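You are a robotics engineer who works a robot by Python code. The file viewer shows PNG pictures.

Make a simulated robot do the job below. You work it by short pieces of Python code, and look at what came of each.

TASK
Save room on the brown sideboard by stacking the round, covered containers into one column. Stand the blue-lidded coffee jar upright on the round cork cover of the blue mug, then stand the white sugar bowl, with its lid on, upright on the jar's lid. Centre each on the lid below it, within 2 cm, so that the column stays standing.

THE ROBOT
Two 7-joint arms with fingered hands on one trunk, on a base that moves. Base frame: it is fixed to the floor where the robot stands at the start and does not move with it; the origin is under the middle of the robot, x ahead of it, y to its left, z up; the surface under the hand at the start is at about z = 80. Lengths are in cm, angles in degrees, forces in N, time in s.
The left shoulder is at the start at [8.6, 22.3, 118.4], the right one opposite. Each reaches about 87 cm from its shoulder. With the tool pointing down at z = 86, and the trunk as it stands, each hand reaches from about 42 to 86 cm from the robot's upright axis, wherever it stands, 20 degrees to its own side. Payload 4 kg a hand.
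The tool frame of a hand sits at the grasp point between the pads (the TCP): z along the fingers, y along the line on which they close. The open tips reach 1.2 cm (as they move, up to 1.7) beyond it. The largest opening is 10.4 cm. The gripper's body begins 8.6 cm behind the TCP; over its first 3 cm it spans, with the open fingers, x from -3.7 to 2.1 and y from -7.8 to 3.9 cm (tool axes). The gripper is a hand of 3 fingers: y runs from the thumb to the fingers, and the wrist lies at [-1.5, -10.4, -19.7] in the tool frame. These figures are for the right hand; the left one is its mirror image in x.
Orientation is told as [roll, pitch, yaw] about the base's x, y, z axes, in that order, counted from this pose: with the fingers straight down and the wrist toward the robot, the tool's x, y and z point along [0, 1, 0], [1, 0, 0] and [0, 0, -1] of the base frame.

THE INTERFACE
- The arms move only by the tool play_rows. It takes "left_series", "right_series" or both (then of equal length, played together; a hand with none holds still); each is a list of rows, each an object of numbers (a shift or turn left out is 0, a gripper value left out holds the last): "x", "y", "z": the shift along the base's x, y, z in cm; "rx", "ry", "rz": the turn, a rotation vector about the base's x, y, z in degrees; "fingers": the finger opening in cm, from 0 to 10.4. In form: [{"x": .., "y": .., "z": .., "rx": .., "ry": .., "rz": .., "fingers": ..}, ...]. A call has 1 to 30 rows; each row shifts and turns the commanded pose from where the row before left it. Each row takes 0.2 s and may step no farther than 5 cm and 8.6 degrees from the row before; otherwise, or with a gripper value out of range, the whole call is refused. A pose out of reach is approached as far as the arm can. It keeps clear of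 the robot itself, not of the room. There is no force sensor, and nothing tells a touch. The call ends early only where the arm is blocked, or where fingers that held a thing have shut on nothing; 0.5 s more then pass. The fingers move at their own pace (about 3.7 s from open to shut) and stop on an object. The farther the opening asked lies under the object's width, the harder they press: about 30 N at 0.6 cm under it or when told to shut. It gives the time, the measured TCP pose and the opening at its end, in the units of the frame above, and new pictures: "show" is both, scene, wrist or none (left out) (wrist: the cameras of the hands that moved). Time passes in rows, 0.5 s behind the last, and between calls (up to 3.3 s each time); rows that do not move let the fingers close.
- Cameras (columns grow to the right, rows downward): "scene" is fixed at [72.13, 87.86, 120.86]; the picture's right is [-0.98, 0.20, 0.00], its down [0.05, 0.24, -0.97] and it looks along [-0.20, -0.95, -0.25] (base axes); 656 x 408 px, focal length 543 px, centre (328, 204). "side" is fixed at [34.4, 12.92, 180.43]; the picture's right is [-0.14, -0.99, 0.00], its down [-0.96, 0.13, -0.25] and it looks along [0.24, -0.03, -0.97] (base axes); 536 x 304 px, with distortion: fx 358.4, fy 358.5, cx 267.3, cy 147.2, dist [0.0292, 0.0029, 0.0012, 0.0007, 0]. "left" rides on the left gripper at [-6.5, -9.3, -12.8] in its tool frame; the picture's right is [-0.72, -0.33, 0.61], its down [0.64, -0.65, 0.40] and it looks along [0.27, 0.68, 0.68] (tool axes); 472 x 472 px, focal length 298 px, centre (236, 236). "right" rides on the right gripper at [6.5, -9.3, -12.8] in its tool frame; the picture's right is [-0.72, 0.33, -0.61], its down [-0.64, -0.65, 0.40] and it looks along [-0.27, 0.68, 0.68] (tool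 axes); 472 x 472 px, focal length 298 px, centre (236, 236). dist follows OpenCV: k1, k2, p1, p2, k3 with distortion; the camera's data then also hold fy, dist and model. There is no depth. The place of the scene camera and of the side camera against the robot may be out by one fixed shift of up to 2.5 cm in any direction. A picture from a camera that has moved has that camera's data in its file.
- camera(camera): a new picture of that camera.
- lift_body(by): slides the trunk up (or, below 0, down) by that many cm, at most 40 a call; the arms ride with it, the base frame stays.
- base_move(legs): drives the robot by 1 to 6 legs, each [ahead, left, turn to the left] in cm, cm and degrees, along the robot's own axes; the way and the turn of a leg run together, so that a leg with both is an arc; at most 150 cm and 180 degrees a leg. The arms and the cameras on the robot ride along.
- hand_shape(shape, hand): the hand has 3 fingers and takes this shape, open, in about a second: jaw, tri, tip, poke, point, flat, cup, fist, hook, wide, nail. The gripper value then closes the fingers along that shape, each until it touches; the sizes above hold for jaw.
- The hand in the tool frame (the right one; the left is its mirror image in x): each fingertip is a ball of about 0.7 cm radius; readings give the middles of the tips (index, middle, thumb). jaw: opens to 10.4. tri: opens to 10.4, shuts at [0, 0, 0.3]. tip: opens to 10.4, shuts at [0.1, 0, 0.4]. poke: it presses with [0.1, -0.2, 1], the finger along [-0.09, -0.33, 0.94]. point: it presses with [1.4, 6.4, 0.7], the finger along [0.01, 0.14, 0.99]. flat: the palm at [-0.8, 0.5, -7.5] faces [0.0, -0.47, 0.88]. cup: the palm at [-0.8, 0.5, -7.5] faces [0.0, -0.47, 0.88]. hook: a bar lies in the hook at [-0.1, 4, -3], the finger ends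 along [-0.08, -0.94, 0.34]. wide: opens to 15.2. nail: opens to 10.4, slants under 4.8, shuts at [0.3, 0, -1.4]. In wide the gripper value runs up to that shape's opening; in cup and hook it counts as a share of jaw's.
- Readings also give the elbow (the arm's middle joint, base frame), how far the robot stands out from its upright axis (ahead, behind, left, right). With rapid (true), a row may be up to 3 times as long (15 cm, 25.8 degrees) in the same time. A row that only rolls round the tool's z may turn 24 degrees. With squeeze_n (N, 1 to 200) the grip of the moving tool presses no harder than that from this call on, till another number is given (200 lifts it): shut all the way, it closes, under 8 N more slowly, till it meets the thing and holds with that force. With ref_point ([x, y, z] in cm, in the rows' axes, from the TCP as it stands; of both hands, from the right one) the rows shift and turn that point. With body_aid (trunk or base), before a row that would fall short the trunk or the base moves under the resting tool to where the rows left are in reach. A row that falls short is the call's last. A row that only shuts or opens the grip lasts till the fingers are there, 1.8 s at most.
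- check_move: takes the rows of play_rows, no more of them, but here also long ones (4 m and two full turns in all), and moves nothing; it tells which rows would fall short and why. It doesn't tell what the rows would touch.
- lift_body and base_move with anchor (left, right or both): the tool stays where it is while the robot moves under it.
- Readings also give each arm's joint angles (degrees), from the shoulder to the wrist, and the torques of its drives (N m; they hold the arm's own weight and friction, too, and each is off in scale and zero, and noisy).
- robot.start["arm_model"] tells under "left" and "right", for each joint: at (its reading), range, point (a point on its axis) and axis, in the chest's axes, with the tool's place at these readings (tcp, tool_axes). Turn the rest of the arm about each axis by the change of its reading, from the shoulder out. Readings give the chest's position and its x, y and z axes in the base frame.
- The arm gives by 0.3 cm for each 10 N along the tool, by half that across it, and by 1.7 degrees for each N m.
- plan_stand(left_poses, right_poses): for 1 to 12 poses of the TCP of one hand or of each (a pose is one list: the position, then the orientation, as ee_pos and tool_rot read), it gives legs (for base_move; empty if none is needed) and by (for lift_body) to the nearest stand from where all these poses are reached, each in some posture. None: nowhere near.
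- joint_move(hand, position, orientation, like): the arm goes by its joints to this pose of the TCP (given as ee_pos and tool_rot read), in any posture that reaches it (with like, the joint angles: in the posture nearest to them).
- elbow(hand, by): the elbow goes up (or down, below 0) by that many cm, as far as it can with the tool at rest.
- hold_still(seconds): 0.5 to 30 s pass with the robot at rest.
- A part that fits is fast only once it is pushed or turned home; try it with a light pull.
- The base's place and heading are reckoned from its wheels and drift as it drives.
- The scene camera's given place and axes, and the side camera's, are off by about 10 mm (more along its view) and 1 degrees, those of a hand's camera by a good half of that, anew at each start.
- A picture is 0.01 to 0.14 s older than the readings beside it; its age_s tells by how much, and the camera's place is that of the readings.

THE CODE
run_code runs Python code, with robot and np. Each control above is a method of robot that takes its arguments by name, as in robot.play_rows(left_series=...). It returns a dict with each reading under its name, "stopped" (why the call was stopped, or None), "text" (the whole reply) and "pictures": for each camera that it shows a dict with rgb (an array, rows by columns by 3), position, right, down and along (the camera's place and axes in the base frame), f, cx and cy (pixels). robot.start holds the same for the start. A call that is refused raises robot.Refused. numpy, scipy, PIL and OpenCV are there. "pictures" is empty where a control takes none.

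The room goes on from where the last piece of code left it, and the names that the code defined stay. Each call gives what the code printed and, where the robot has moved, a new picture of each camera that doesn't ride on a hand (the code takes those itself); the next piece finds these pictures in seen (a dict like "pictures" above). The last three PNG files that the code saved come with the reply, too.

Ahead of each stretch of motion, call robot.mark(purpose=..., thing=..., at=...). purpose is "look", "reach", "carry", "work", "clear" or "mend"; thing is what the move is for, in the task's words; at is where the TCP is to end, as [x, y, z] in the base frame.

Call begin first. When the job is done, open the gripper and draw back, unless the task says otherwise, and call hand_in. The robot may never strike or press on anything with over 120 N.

Request:
begin()

```text
The code runs in /workdir/runs/start0.
t: 0.0
left_ee_pos: [50.94, 32.16, 119.42]
left_tool_rot: [-0.1, 0.2, 0.0]
left_width: 10.35
left_shape: jaw
left_fingertips: [[-0.63, 5.84, 0.34], [1.06, 5.95, 0.48], [-0.03, -5.85, 0.23]]
left_joint angles: [49.2, 66.3, 2.3, 114.6, 70.1, -112.7, 35.7]
left_joint torques: [11.71, 8.16, 4.76, -0.25, -0.24, 0.53, 0.13]
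left_elbow: [26.11, 49.06, 114.93]
right_ee_pos: [61.31, -14.25, 122.44]
right_tool_rot: [0.0, 0.0, 0.0]
right_width: 10.38
right_shape: jaw
right_fingertips: [[0.65, 5.79, 0.25], [-1.05, 5.85, 0.41], [-0.03, -5.91, 0.15]]
right_joint angles: [92.6, 59.5, -52.5, 95.5, -104.9, 93.6, -126.3]
right_joint torques: [11.04, 3.43, 5.86, -0.57, -0.53, -0.28, 0.11]
right_elbow: [34.42, -39.78, 128.49]
trunk travel left (down, up): [-59.2, 34.8]
robot x, y, heading: [-0.12, -0.02, 0.1]
stands out: [68.8, 30.4, 57.0, 47.2]
chest position: [0.33, 0.15, 117.65]
chest axes: [[1.0, 0.0, -0.0027], [0.0, 1.0, -0.0007], [0.0027, 0.0007, 1.0]]
at 0 s; pictures: scene, side
```

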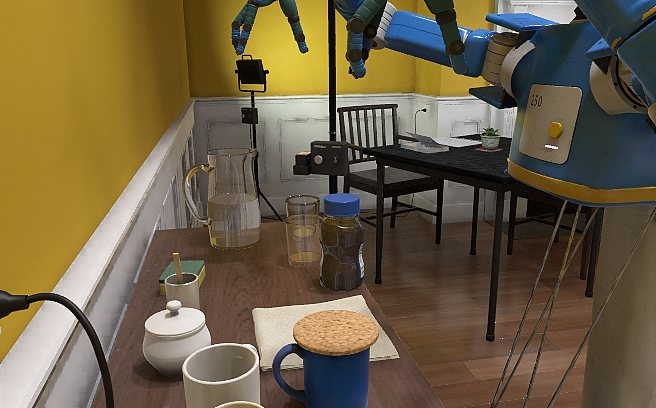

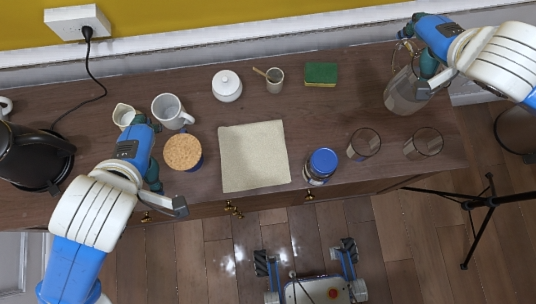

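```python
from PIL import Image
import cv2
s=robot.start
print({k:v for k,v in s.items() if k not in('pictures','text')})
P={}
for c in ['scene','side','left','right']:
    r=robot.camera(camera=c)
    P[c]=r['pictures'][c]
    print(c,{k:v for k,v in P[c].items() if k!='rgb'})
def save(p,name,box=None,z=2):
    im=Image.fromarray(np.asarray(p['rgb']).astype(np.uint8))
    if box: im=im.crop(box)
    im=im.resize((int(im.width*z),int(im.height*z)),Image.BICUBIC); im.save(name)
save(P['side'],'side.png',z=3);save(P['left'],'l.png');save(P['right'],'r.png')
```

```text
{'stopped': None, 't': 0.0, 'left_ee_pos': [50.94, 32.16, 119.42], 'left_tool_rot': [-0.1, 0.2, 0.0], 'left_width': 10.35, 'left_shape': 'jaw', 'left_fingertips': [[-0.63, 5.84, 0.34], [1.06, 5.95, 0.48], [-0.03, -5.85, 0.23]], 'left_joint angles': [49.2, 66.3, 2.3, 114.6, 70.1, -112.7, 35.7], 'left_joint torques': [11.71, 8.16, 4.76, -0.25, -0.24, 0.53, 0.13], 'left_elbow': [26.11, 49.06, 114.93], 'right_ee_pos': [61.31, -14.25, 122.44], 'right_tool_rot': [0.0, 0.0, 0.0], 'right_width': 10.38, 'right_shape': 'jaw', 'right_fingertips': [[0.65, 5.79, 0.25], [-1.05, 5.85, 0.41], [-0.03, -5.91, 0.15]], 'right_joint angles': [92.6, 59.5, -52.5, 95.5, -104.9, 93.6, -126.3], 'right_joint torques': [11.04, 3.43, 5.86, -0.57, -0.53, -0.28, 0.11], 'right_elbow': [34.42, -39.78, 128.49], 'trunk travel left (down, up)': [-59.2, 34.8], 'robot x, y, heading': [-0.12, -0.02, 0.1], 'stands out': [68.8, 30.4, 57.0, 47.2], 'chest position': [0.33, 0.15, 117.65], 'chest axes': [[1.0, 0.0, -0.0027], [0.0, 1.0, -0.0007], [0.0027, 0.0007, 1.0]], 'arm_model': {'left': {'at': [49.24, 66.33, 2.35, 114.59, 70.11, -112.65, 35.74], 'range': [[-66.0, 170.0], [-23.0, 147.0], [-147.0, 147.0], [2.0, 144.0], [-164.0, 164.0], [-115.0, 115.0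], [-172.0, 172.0]], 'point': [[6.69, 15.42, 0.12], [8.25, 22.21, 0.81], [13.01, 30.36, -0.94], [26.0, 48.76, -2.78], [31.86, 45.3, 5.44], [39.77, 33.56, 21.97], [43.1, 33.56, 17.59]], 'axis': [[0.0008, -0.9551, -0.2962], [0.651, -0.2243, 0.7252], [-0.4959, -0.8489, 0.1826], [0.6008, -0.4873, -0.6337], [-0.3636, 0.5393, -0.7595], [-0.465, -0.8116, -0.3537], [-0.6049, -0.0005, 0.7963]], 'slides': [False, False, False, False, False, False, False], 'tcp': [50.29, 32.06, 2.28], 'tool_axes': [[-0.0002, 1.0, 0.0004], [1.0, 0.0002, 0.0038], [0.0038, 0.0004, -1.0]]}, 'right': {'at': [92.6, 59.46, -52.5, 95.46, -104.89, 93.63, -126.29], 'range': [[-66.0, 170.0], [-23.0, 147.0], [-147.0, 147.0], [2.0, 144.0], [-164.0, 164.0], [-115.0, 115.0], [-172.0, 172.0]], 'point': [[6.69, -15.58, 0.09], [8.75, -21.94, 2.16], [15.84, -28.02, 4.39], [33.89, -39.95, 10.9], [40.66, -33.4, 15.9], [50.06, -15.9, 24.79], [53.39, -15.89, 20.41]], 'axis': [[-0.0008, -0.9555, 0.2949], [0.048, -0.2946, -0.9544], [0.7386, -0.6329, 0.2324], [-0.4475, -0.2022, 0.8711], [0.4318, 0.8042, 0.4085], [-0.6419, 0.5921, -0.4872], [0.605, 0.0008, -0.7962]], 'slides': [False, False, False, False, False, False, False], 'tcp': [60.58, -14.37, 5.1], 'tool_axes': [[-0.0002, 1.0, 0.0009], [1.0, 0.0002, 0.004], [0.004, 0.0009, -1.0]]}}}
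scene {'position': array([ 72.13,  87.86, 120.86]), 'right': array([-0.9789,  0.2045,  0.    ]), 'down': array([ 0.0503,  0.2408, -0.9693]), 'along': array([-0.1982, -0.9488, -0.246 ]), 'f': 543.3, 'cx': 328.0, 'cy': 204.0, 'age_s': 0.038}
side {'position': array([ 34.4 ,  12.92, 180.43]), 'right': array([-0.1379, -0.9904,  0.    ]), 'down': array([-0.9599,  0.1337, -0.2464]), 'along': array([ 0.244 , -0.034 , -0.9692]), 'f': 358.4, 'cx': 267.3, 'cy': 147.2, 'fy': 358.5, 'dist': array([0.0292, 0.0029, 0.0012, 0.0007, 0.    ]), 'model': 'radial', 'age_s': 0.035}
left {'position': array([ 41.61,  25.79, 132.59]), 'right': array([-0.3272, -0.7201, -0.6119]), 'down': array([-0.6534,  0.6402, -0.404 ]), 'along': array([ 0.6827,  0.2676, -0.6799]), 'f': 297.9, 'cx': 236.0, 'cy': 236.0, 'age_s': 0.05}
right {'position': array([ 51.99,  -7.64, 135.1 ]), 'right': array([ 0.3265, -0.7188,  0.6138]), 'down': array([-0.6541, -0.6406, -0.4022]), 'along': array([ 0.6823, -0.2702, -0.6793]), 'f': 297.9, 'cx': 236.0, 'cy': 236.0, 'age_s': 0.026}
at 0 s; pictures: side.png, l.png, r.png
```

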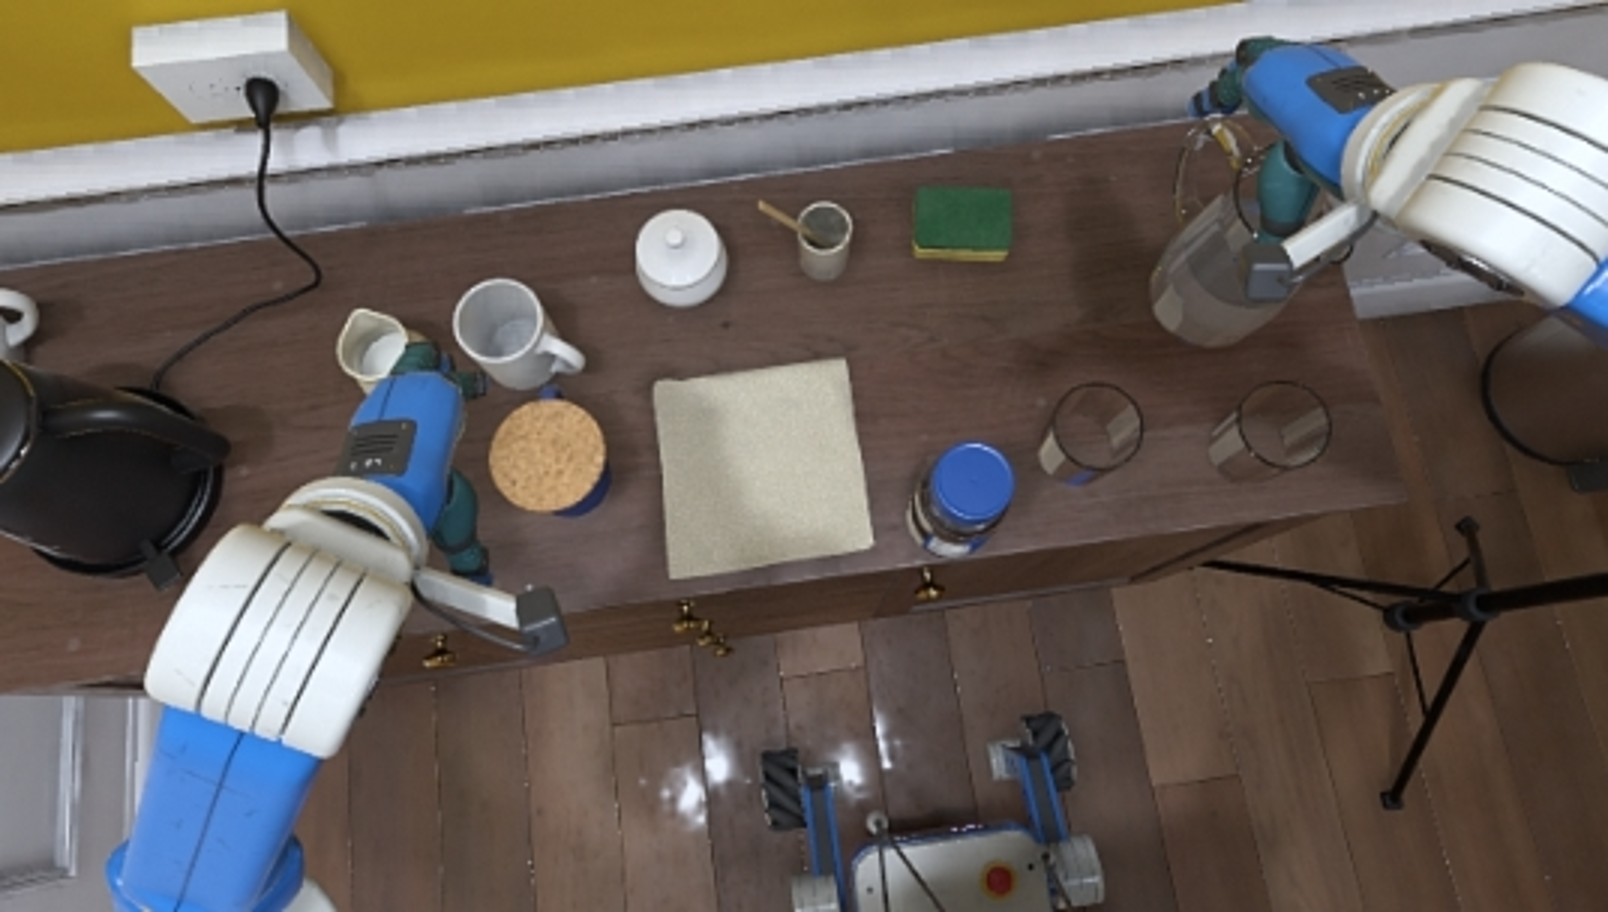

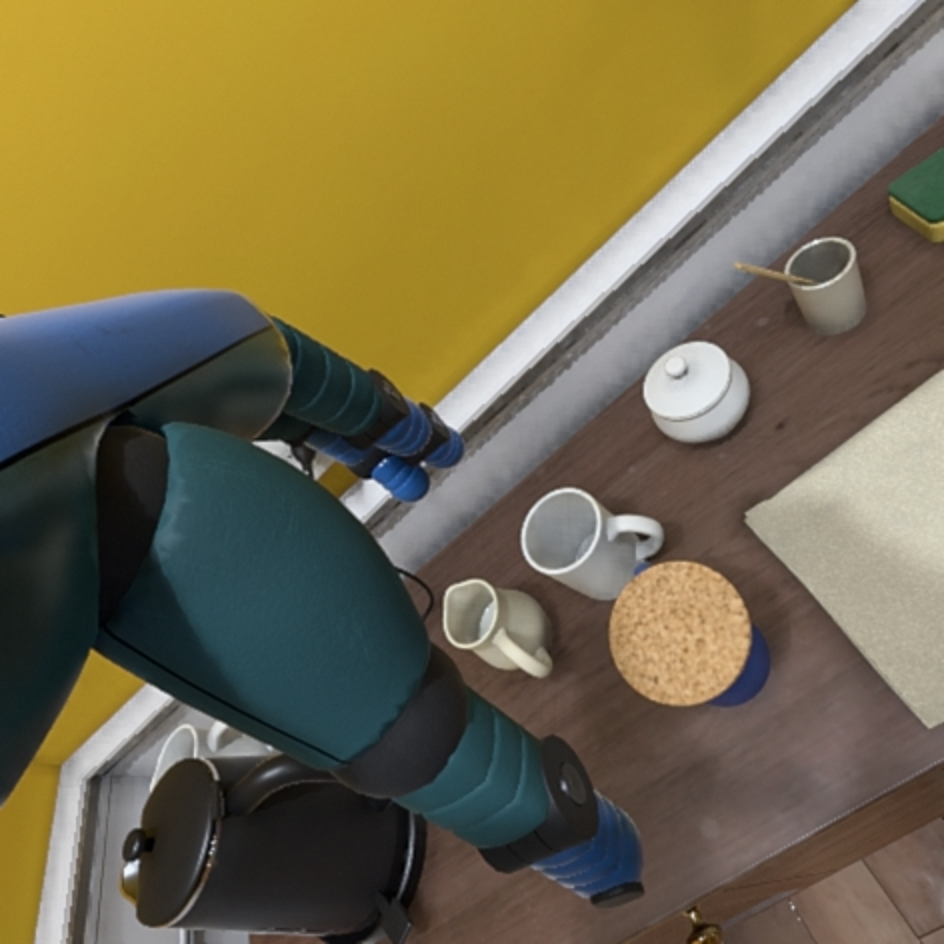

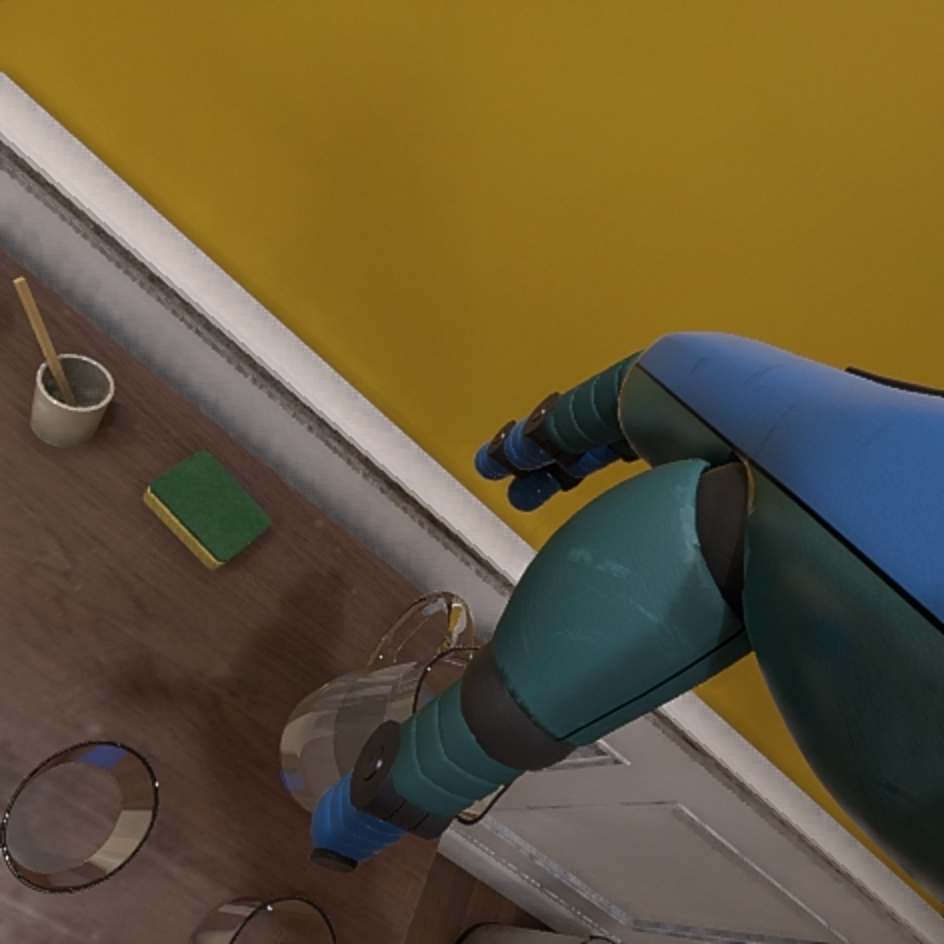

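```python
from PIL import ImageDraw
def grid(p,name,box,z=6,step=10):
    im=Image.fromarray(np.asarray(p['rgb']).astype(np.uint8)).crop(box)
    im=im.resize((int(im.width*z),int(im.height*z)),Image.BICUBIC)
    d=ImageDraw.Draw(im)
    for u in range((box[0]//step+1)*step,box[2],step):
        x=(u-box[0]+.5)*z; d.line([(x,0),(x,8)],fill='red'); d.text((x-8,9),str(u),fill='lime')
    for v in range((box[1]//step+1)*step,box[3],step):
        y=(v-box[1]+.5)*z; d.line([(0,y),(8,y)],fill='red'); d.text((10,y-5),str(v),fill='lime')
    im.save(name)
grid(P['scene'],'a.png',(130,240,410,408),z=5)
grid(P['scene'],'b.png',(270,180,390,305),z=8)
grid(P['side'],'c.png',(140,55,350,205),z=6)
```

```text
at 0 s; pictures: a.png, b.png, c.png
```

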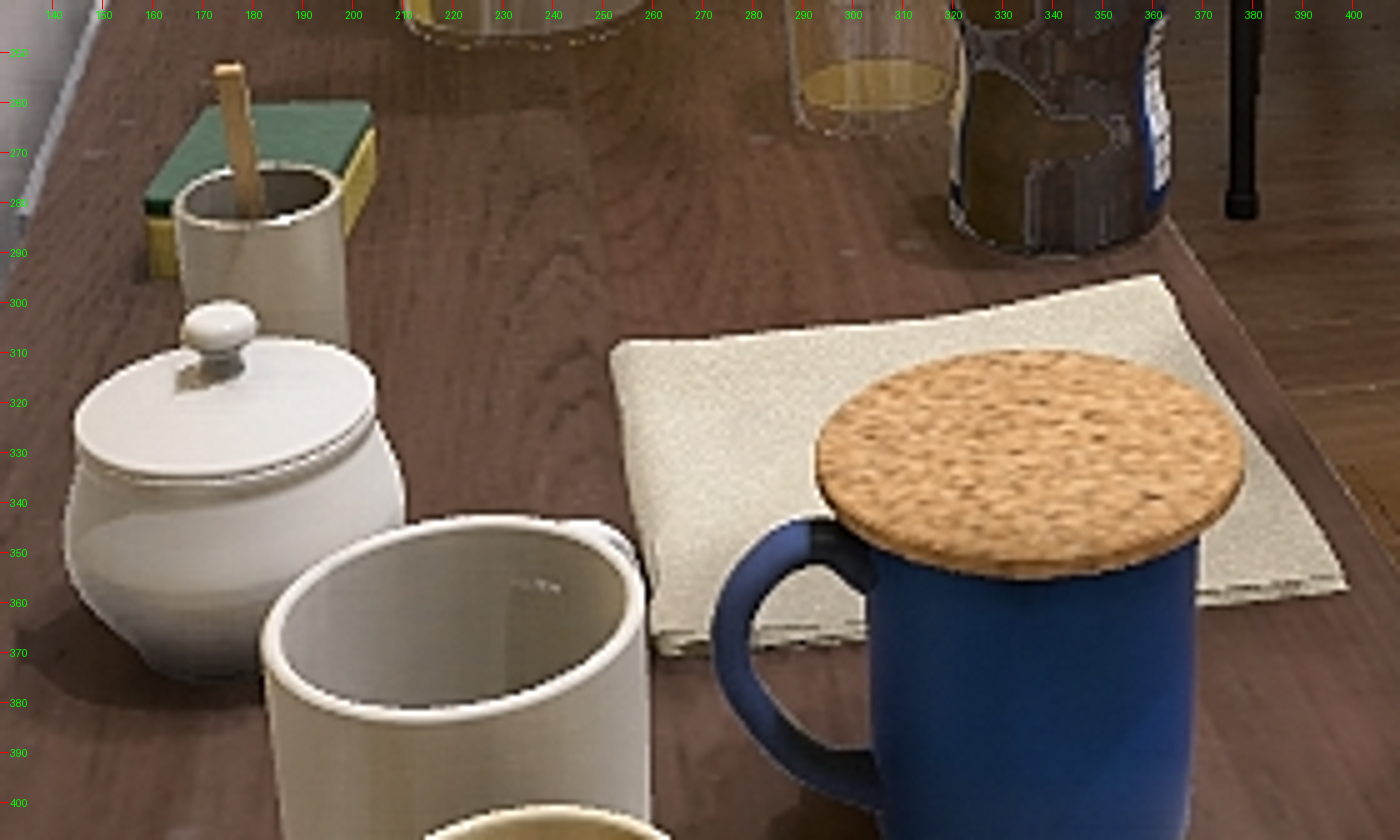

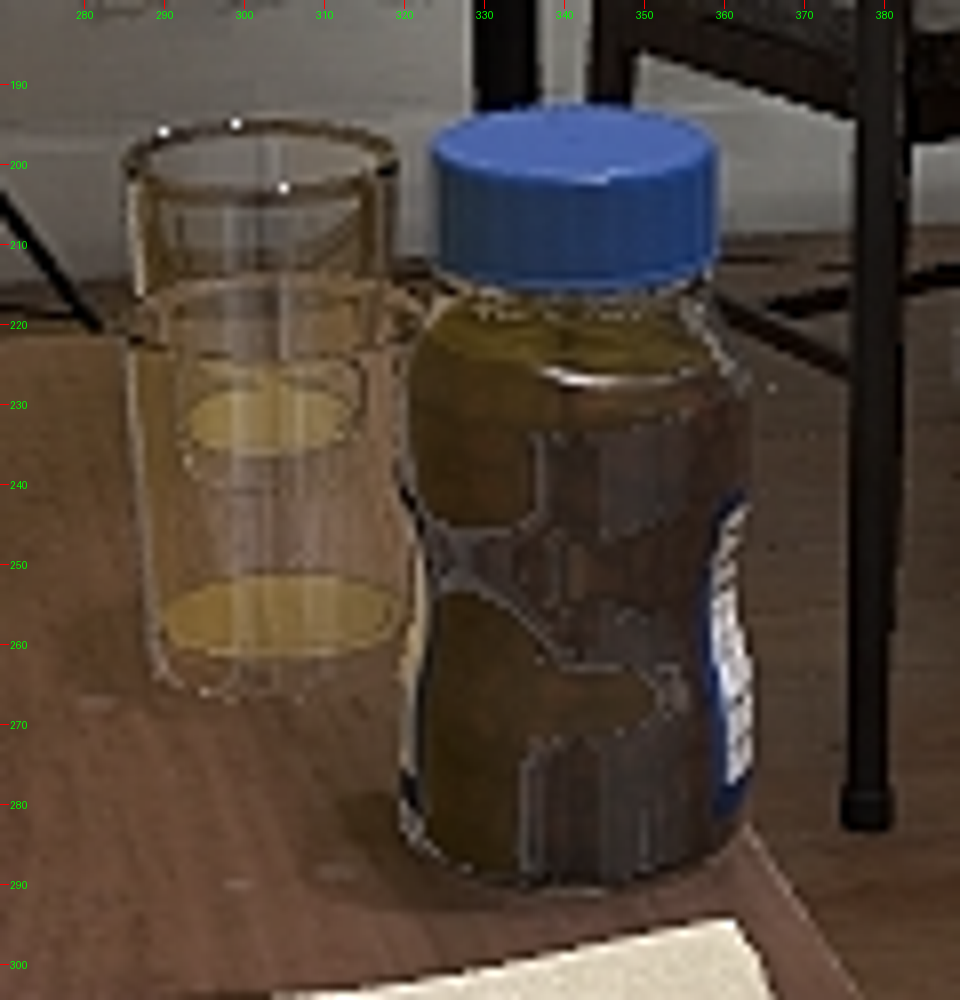

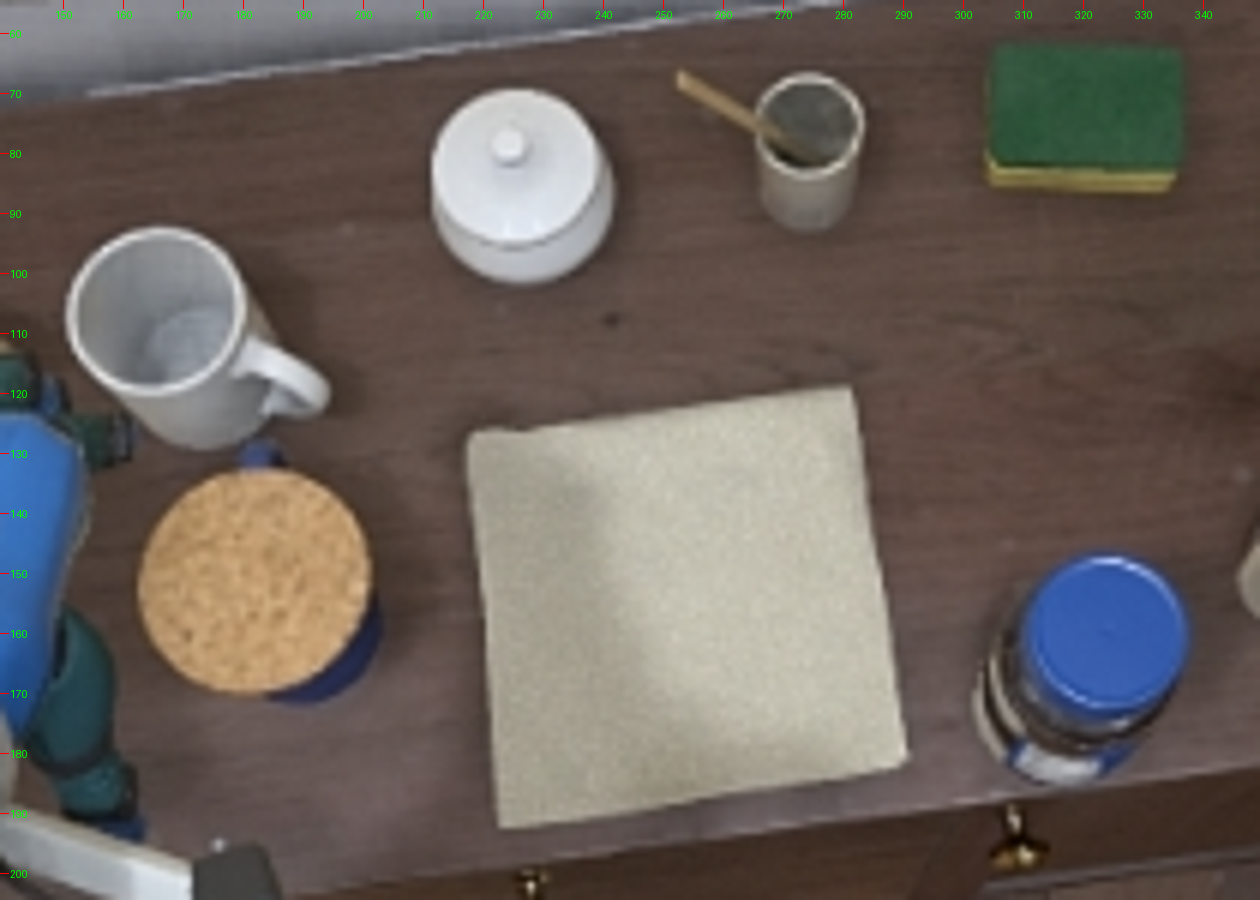

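```python
grid(P['left'],'a.png',(250,60,472,380),z=4)
grid(P['right'],'b.png',(0,130,160,300),z=6)
grid(P['scene'],'c.png',(215,0,485,100),z=5)
```

```text
at 0 s; pictures: a.png, b.png, c.png
```

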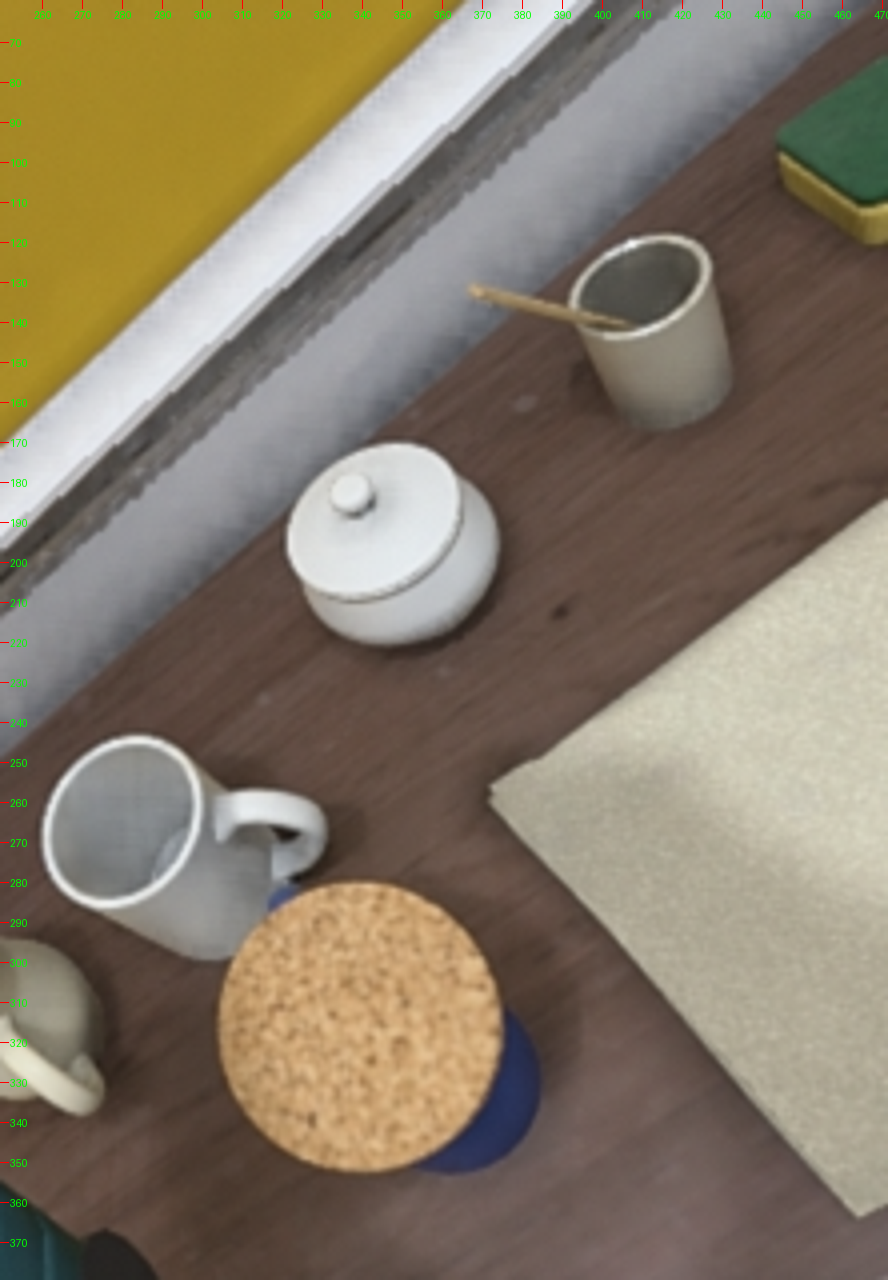

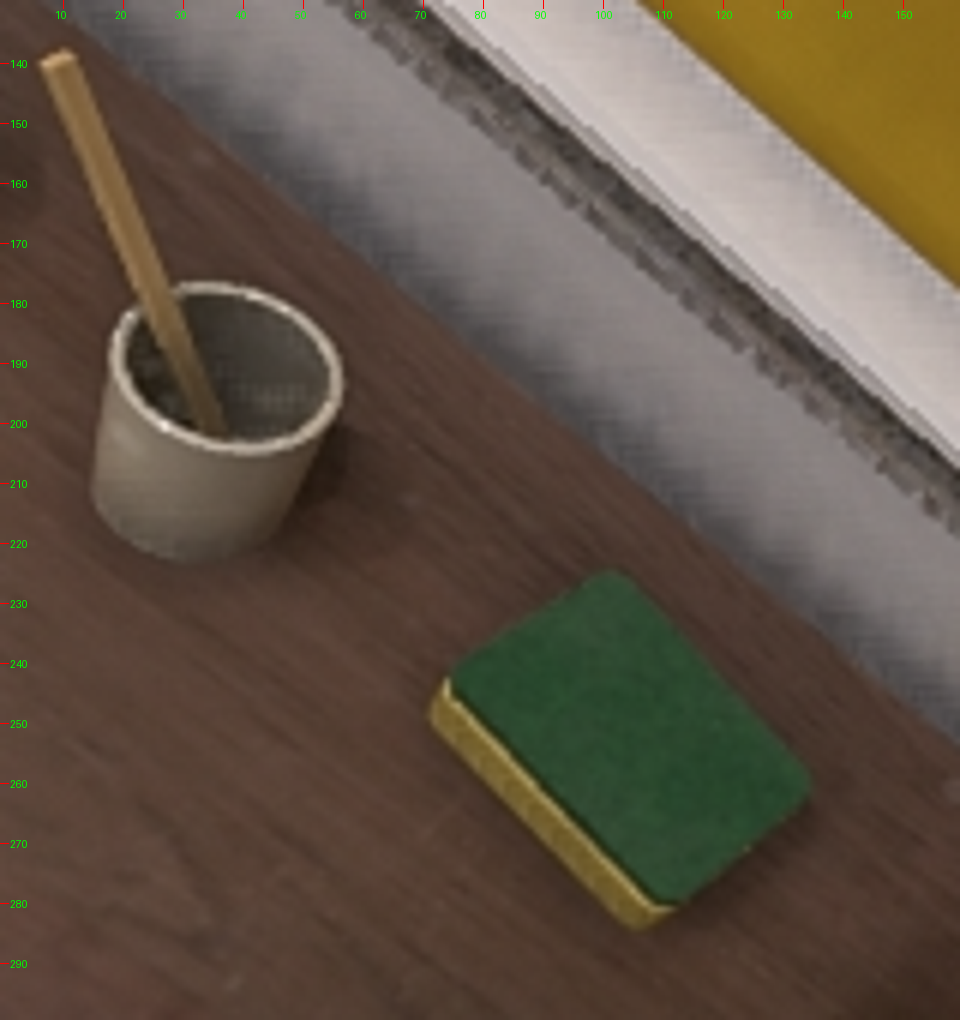

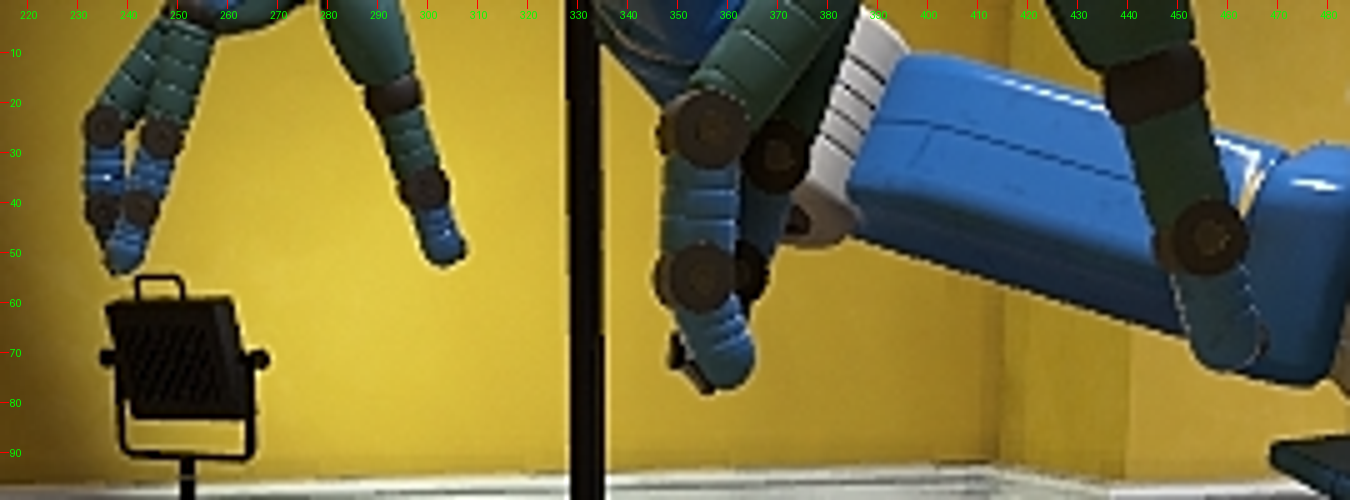

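```python
from scipy.spatial.transform import Rotation as Rot
from scipy.optimize import least_squares
R0=np.array([[0,1,0],[1,0,0],[0,0,-1]],float).T
def Rtool(rpy): return Rot.from_euler('xyz',rpy,degrees=True).as_matrix()@R0
def rpy_of(R): return Rot.from_matrix(R@R0.T).as_euler('xyz',degrees=True)
def camRt(p,d=None):
    R=np.array([p['right'],p['down'],p['along']],float).T; t=np.array(p['position'],float)
    if d is not None:
        t=t+R@d[:3]; R=R@Rot.from_rotvec(np.radians(d[3:])).as_matrix()
    return R,t
def proj(p,X,d=None):
    R,t=camRt(p,d); c=(np.atleast_2d(X)-t)@R
    x=c[:,0]/c[:,2]; y=c[:,1]/c[:,2]
    if 'dist' in p:
        k1,k2,p1,p2,k3=p['dist']; r2=x*x+y*y; k=1+k1*r2+k2*r2**2
        x,y=x*k+2*p1*x*y+p2*(r2+2*x*x), y*k+p1*(r2+2*y*y)+2*p2*x*y
    return np.c_[p['cx']+p['f']*x,p['cy']+p.get('fy',p['f'])*y]
def ray(p,uv,d=None):
    R,t=camRt(p,d)
    if 'dist' in p:
        K=np.array([[p['f'],0,p['cx']],[0,p['fy'],p['cy']],[0,0,1]])
        x,y=cv2.undistortPoints(np.array([[uv]],float),K,np.array(p['dist']))[0,0]
    else: x,y=(uv[0]-p['cx'])/p['f'],(uv[1]-p['cy'])/p['f']
    v=R@np.array([x,y,1]); return t,v/np.linalg.norm(v)
def onz(p,uv,z,d=None):
    t,v=ray(p,uv,d); return t+v*(z-t[2])/v[2]
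Z=lambda b,z:(lambda x,y:(b[0]+x/z,b[1]+y/z))
sa=Z((130,240),5);sb=Z((270,180),8);sc=Z((215,0),5);si=Z((140,55),6);le=Z((250,60),4);ri=Z((0,130),6)
obs={'knob':dict(scene=sa(220,325),side=si(509,146),left=le(351,492)),
'blid':dict(scene=sa(226,406),side=si(517,166),left=le(374,520)),
'cork':dict(scene=sa(1031,450),side=si(255,580),left=le(360,1024)),
'wmug':dict(scene=sa(455,614),side=si(157,311),left=le(122,821)),
'cup':dict(scene=sa(259,195),side=si(810,121),left=le(641,287),right=ri(226,368)),
'stick':dict(scene=sa(229,66),side=si(680,77),left=le(470,290),right=ri(57,58)),
'c1':dict(scene=sa(655,640),side=si(470,433),left=le(490,792)),
'c2':dict(scene=sa(612,343),side=si(851,387)),
'c3':dict(scene=sa(1158,275),side=si(909,762)),
'c4':dict(scene=sa(1346,582),side=si(499,828),left=le(860,1217)),
'knot':dict(side=si(612,319),left=le(560,610)),
'jar':dict(scene=sb(575,141),side=si(1108,632)),
's1':dict(side=si(993,43),right=ri(612,562),scene=sa(144,200)),
's2':dict(side=si(1185,47),right=ri(818,785),scene=sa(205,103)),
's3':dict(side=si(1179,168),right=ri(670,905),scene=sa(372,101)),
}
def tip(r,h,i): return np.array(r[h+'_ee_pos'])+Rtool(r[h+'_tool_rot'])@np.array(r[h+'_fingertips'][i])
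known=[('scene',tip(s,'left',2),sc(1228,335)),('scene',tip(s,'left',1),sc(722,355)),('scene',tip(s,'right',2),sc(445,247)),('scene',tip(s,'right',0),sc(123,255))]
cams=['scene','side','left','right'];names=list(obs)
def tri(rays):
    A=np.zeros((3,3));b=np.zeros(3)
    for t,v in rays: M=np.eye(3)-np.outer(v,v);A+=M;b+=M@t
    return np.linalg.solve(A,b)
X0=np.array([tri([ray(P[c],uv) for c,uv in obs[n].items()]) for n in names])
def res(x):
    D={c:x[6*i:6*i+6] for i,c in enumerate(cams)};X=x[24:].reshape(-1,3);o=[]
    for n,Xn in zip(names,X):
        for c,uv in obs[n].items(): o+=list((proj(P[c],Xn,D[c])[0]-uv)/.6)
    for c,Xn,uv in known: o+=list((proj(P[c],Xn,D[c])[0]-uv)/1.5)
    for c in cams:
        o+=list(D[c]/(np.array([1.5,1.5,1.8,.8,.8,.8]) if c in('scene','side') else np.array([.4,.4,.5,.45,.45,.45])))
    return np.array(o)
f=least_squares(res,np.r_[np.zeros(24),X0.ravel()])
D={c:f.x[6*i:6*i+6] for i,c in enumerate(cams)};X=dict(zip(names,f.x[24:].reshape(-1,3)))
np.set_printoptions(precision=2,suppress=True,linewidth=150)
print(f.cost,len(f.fun),D)
sd=np.sqrt(np.diag(np.linalg.inv(f.jac.T@f.jac)))[24:].reshape(-1,3)
for n,x0,e in zip(names,X0,sd): print(n,x0,X[n],e)
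for h in['left','right']:
    print([proj(P[h],tip(s,h,i),D[h])*2 for i in range(3)])
```

```text
15.508310219040542 118 {'scene': array([ 0.79,  1.8 , -1.88, -0.13, -0.36,  0.03]), 'side': array([-0.52, -0.29,  0.22, -0.16, -0.73, -0.11]), 'left': array([ 0.47, -0.37,  1.35,  0.32,  0.1 ,  0.36]), 'right': array([ 0.15, -0.01, -0.16,  0.19,  0.23, -0.38])}
knob [77.97 19.68 90.04] [78.75 20.49 88.54] [0.33 0.37 0.34]
blid [77.97 19.57 87.65] [78.75 20.39 86.1 ] [0.34 0.37 0.36]
cork [58.74 32.39 91.08] [59.35 33.42 89.38] [0.26 0.35 0.31]
wmug [71.92 36.06 90.49] [72.75 37.11 88.84] [0.32 0.37 0.33]
cup [77.85  5.89 88.26] [78.63  6.47 86.67] [0.32 0.41 0.36]
stick [78.03 11.66 94.45] [78.81 12.31 93.03] [0.31 0.38 0.31]
c1 [67.09 23.67 81.93] [67.78 24.65 80.23] [0.31 0.37 0.39]
c2 [67.15  4.08 81.8 ] [67.66  5.87 80.18] [0.31 0.44 0.41]
c3 [48.54  4.2  82.66] [48.87  5.89 80.95] [0.29 0.44 0.41]
c4 [48.04 24.15 81.85] [48.52 25.19 80.01] [0.27 0.37 0.4 ]
knot [75.44 15.86 73.89] [72.84 17.09 79.94] [0.53 0.39 0.89]
jar [50.38 -2.92 98.27] [50.74 -1.52 96.63] [0.23 0.47 0.29]
s1 [82.38 -4.16 84.97] [83.43 -3.42 82.92] [0.37 0.46 0.41]
s2 [ 80.8  -13.15  85.08] [ 81.86 -12.65  83.  ] [0.37 0.51 0.42]
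s3 [ 74.68 -11.82  85.24] [ 75.61 -11.37  83.11] [0.33 0.49 0.4 ]
[array([[432.05, 463.35]]), array([[399.32, 495.19]]), array([[575.21, 856.91]])]
[array([[502.41, 449.49]]), array([[533.01, 481.32]]), array([[369.48, 803.89]])]
at 0 s; pictures: none, as the robot has not moved
```

```python
def over(p,name,box,z,curves=(),pts=(),d=None,step=10):
    grid(p,name,box,z,step); im=Image.open(name); dr=ImageDraw.Draw(im)
    for c in curves:
        uv=(proj(p,c,d)-np.array(box[:2]))*z
        for a in uv: dr.ellipse([a[0]-1,a[1]-1,a[0]+1,a[1]+1],fill='red')
    for q in pts:
        a=(proj(p,q,d)[0]-np.array(box[:2]))*z
        dr.line([a[0]-6,a[1],a[0]+6,a[1]],fill='magenta');dr.line([a[0],a[1]-6,a[0],a[1]+6],fill='magenta')
    im.save(name)
def circ(c,r,n=48): 
    a=np.linspace(0,2*np.pi,n,endpoint=False); return np.array(c)+r*np.c_[np.cos(a),np.sin(a),0*a]
def ball(p,c,r,d=None):
    R,t=camRt(p,d); v=c-t; v/=np.linalg.norm(v); a=np.cross(v,[0,0,1]);a/=np.linalg.norm(a);b=np.cross(v,a)
    an=np.linspace(0,2*np.pi,40); return c+r*(np.outer(np.cos(an),a)+np.outer(np.sin(an),b))
over(P['left'],'a.png',(150,180,350,472),4,[ball(P['left'],tip(s,'left',i),.7,D['left']) for i in range(3)],d=D['left'])
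over(P['right'],'b.png',(122,180,322,472),4,[ball(P['right'],tip(s,'right',i),.7,D['right']) for i in range(3)],d=D['right'])
over(P['scene'],'c.png',(215,0,485,100),5,[ball(P['scene'],tip(s,h,i),.7,D['scene']) for i in range(3) for h in('left','right')],d=D['scene'])
```

```text
at 0 s; pictures: a.png, b.png, c.png
```

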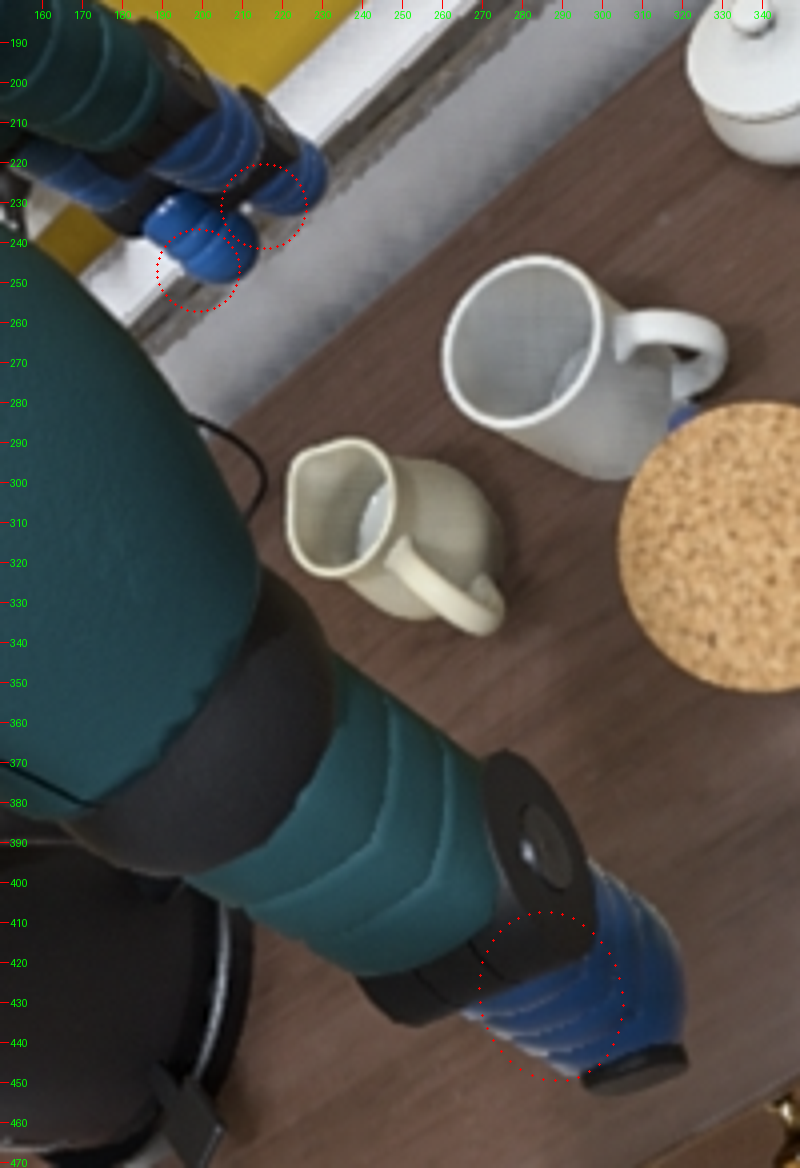

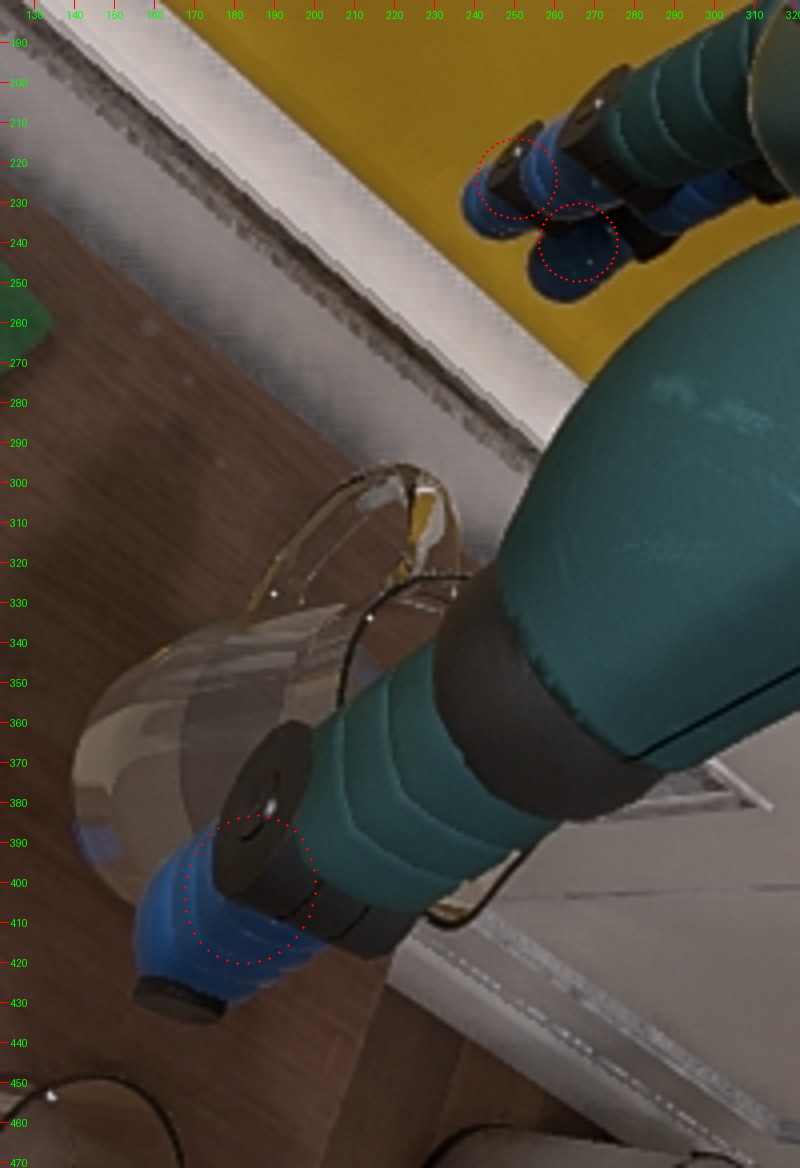

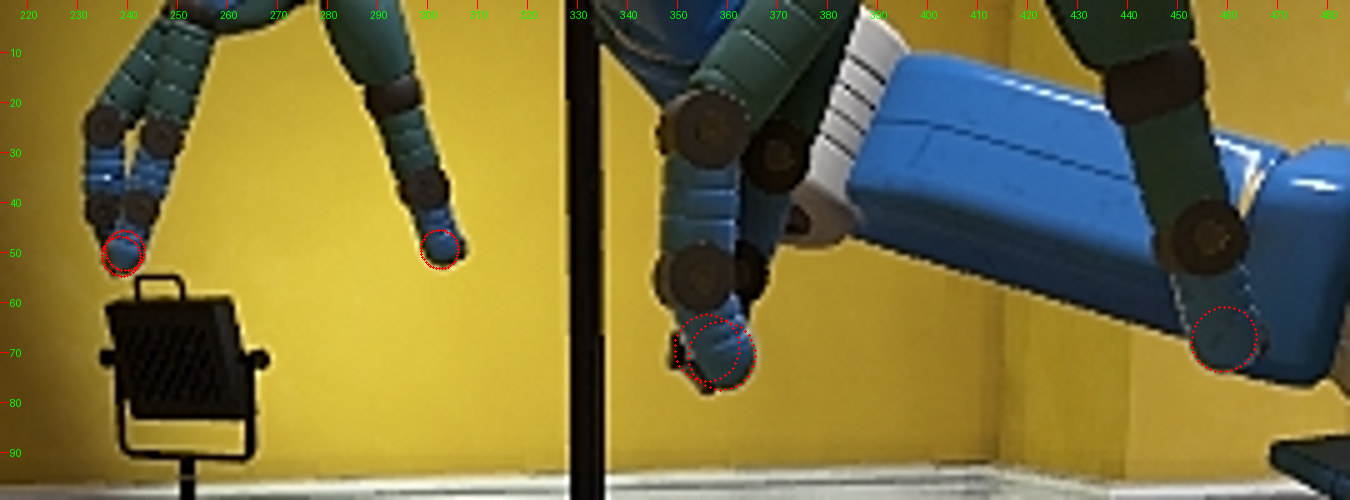

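```python
known=known[:4]+[('left',tip(s,'left',0),(221.5,223)),('left',tip(s,'left',1),(204,240.5)),('left',tip(s,'left',2),(302,428)),
 ('right',tip(s,'right',0),(247,229.5)),('right',tip(s,'right',1),(263.5,245.5)),('right',tip(s,'right',2),(171.5,413))]
def res(x):
    D={c:x[6*i:6*i+6] for i,c in enumerate(cams)};X=x[24:].reshape(-1,3);o=[]
    for n,Xn in zip(names,X):
        for c,uv in obs[n].items(): o+=list((proj(P[c],Xn,D[c])[0]-uv)/.6)
    for c,Xn,uv in known: o+=list((proj(P[c],Xn,D[c])[0]-uv)/(1. if c=='scene' else 3.5 if uv[1]>400 else 1.8))
    for c in cams:
        o+=list(D[c]/(np.array([1.5,1.5,1.8,.8,.8,.8]) if c in('scene','side') else np.array([.4,.4,.8,.45,.45,.45])))
    return np.array(o)
f=least_squares(res,f.x)
D={c:f.x[6*i:6*i+6] for i,c in enumerate(cams)};X=dict(zip(names,f.x[24:].reshape(-1,3)))
print(f.cost,len(f.fun),D)
sd=np.sqrt(np.diag(np.linalg.inv(f.jac.T@f.jac)))[24:].reshape(-1,3)
for n,x0,e in zip(names,X0,sd): print(n,X[n],e)
for c in('scene','side'): print(camRt(P[c],D[c])[1]-P[c]['position'])
# silhouette profile about a vertical axis
def prof(p,d,axis,uvs):
    for uv in uvs:
        t,v=ray(p,uv,d); k=((axis[:2]-t[:2])@v[:2])/(v[:2]@v[:2]); q=t+k*v
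        print('  r %.2f z %.2f'%(np.linalg.norm(q[:2]-axis[:2]),q[2]))
print('jar');prof(P['scene'],D['scene'],X['jar'],[sb(*a) for a in[(431,150),(719,150),(435,255),(716,255),(402,385),(755,390),(402,470),(752,470),(415,570),(745,570),(400,700),(757,700),(400,810),(748,810)]])
print('bowl');prof(P['scene'],D['scene'],X['blid'],[sa(*a) for a in[(76,425),(376,390),(80,450),(377,420),(65,530),(405,490),(75,575),(110,625),(145,660),(183,327),(258,322),(220,299)]])
print('cork');prof(P['scene'],D['scene'],X['cork'],[sa(*a) for a in[(817,455),(1245,452),(868,600),(1197,600)]])
for n,uv in dict(g1=(1098/3,427/3),g2=(1284/3,424/3)).items(): print(n,tri([ray(P['side'],uv,D['side']),ray(P['scene'],sb(280,317) if n=='g1' else sb(261,158),D['scene'])]))
print('edge',onz(P['side'],(1400/3,497/3),80,D['side']),onz(P['side'],(600/3,603/3),80,D['side']),onz(P['side'],(600/3,195/3),80,D['side']))
```

```text
20.063212931752005 130 {'scene': array([ 0.79,  1.84, -2.05, -0.16, -0.44,  0.19]), 'side': array([-1.14, -0.28,  0.43, -0.04, -0.61, -0.12]), 'left': array([0.  , 0.21, 1.94, 0.78, 0.36, 0.08]), 'right': array([ 0.65, -0.28, -0.  ,  0.43, -0.43, -0.53])}
knob [78.9  20.87 88.65] [0.22 0.2  0.24]
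blid [78.91 20.76 86.22] [0.23 0.21 0.26]
cork [59.56 33.77 89.45] [0.17 0.19 0.22]
wmug [72.9  37.4  88.92] [0.22 0.21 0.24]
cup [78.8   6.88 86.79] [0.22 0.23 0.25]
stick [78.97 12.73 93.13] [0.2  0.21 0.22]
c1 [68.   24.98 80.34] [0.21 0.21 0.28]
c2 [67.89  6.26 80.29] [0.21 0.28 0.29]
c3 [49.15  6.28 81.01] [0.2  0.29 0.29]
c4 [48.84 25.58 80.1 ] [0.19 0.21 0.28]
knot [73.03 17.44 80.11] [0.47 0.24 0.82]
jar [50.98 -1.07 96.66] [0.17 0.32 0.22]
s1 [83.6  -2.99 83.07] [0.25 0.26 0.29]
s2 [ 82.06 -12.24  83.13] [0.24 0.28 0.29]
s3 [ 75.84 -11.    83.21] [0.22 0.26 0.28]
[-0.28  2.56 -1.28]
[ 0.53  1.08 -0.34]
jar
  r 3.21 z 96.48
  r 3.19 z 96.48
  r 3.13 z 94.06
  r 3.15 z 94.07
  r 3.90 z 91.04
  r 4.05 z 90.94
  r 3.92 z 89.03
  r 4.00 z 89.05
  r 3.64 z 86.63
  r 3.87 z 86.66
  r 4.01 z 83.49
  r 4.18 z 83.53
  r 4.03 z 80.78
  r 4.00 z 80.82
bowl
  r 3.85 z 86.38
  r 3.92 z 86.22
  r 3.81 z 85.64
  r 3.90 z 85.33
  r 4.38 z 83.43
  r 4.52 z 83.16
  r 4.24 z 82.07
  r 3.48 z 80.38
  r 2.67 z 79.13
  r 0.95 z 88.68
  r 0.97 z 88.56
  r 0.05 z 89.34
cork
  r 5.04 z 89.55
  r 4.95 z 89.65
  r 3.91 z 85.69
  r 3.89 z 85.72
g1 [ 55.68 -13.87  89.28]
g2 [ 53.73 -29.61  89.5 ]
edge [ 47.37 -43.    80.  ] [47.48 32.15 80.  ] [88.71 28.53 80.  ]
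at 0 s; pictures: none, as the robot has not moved
```

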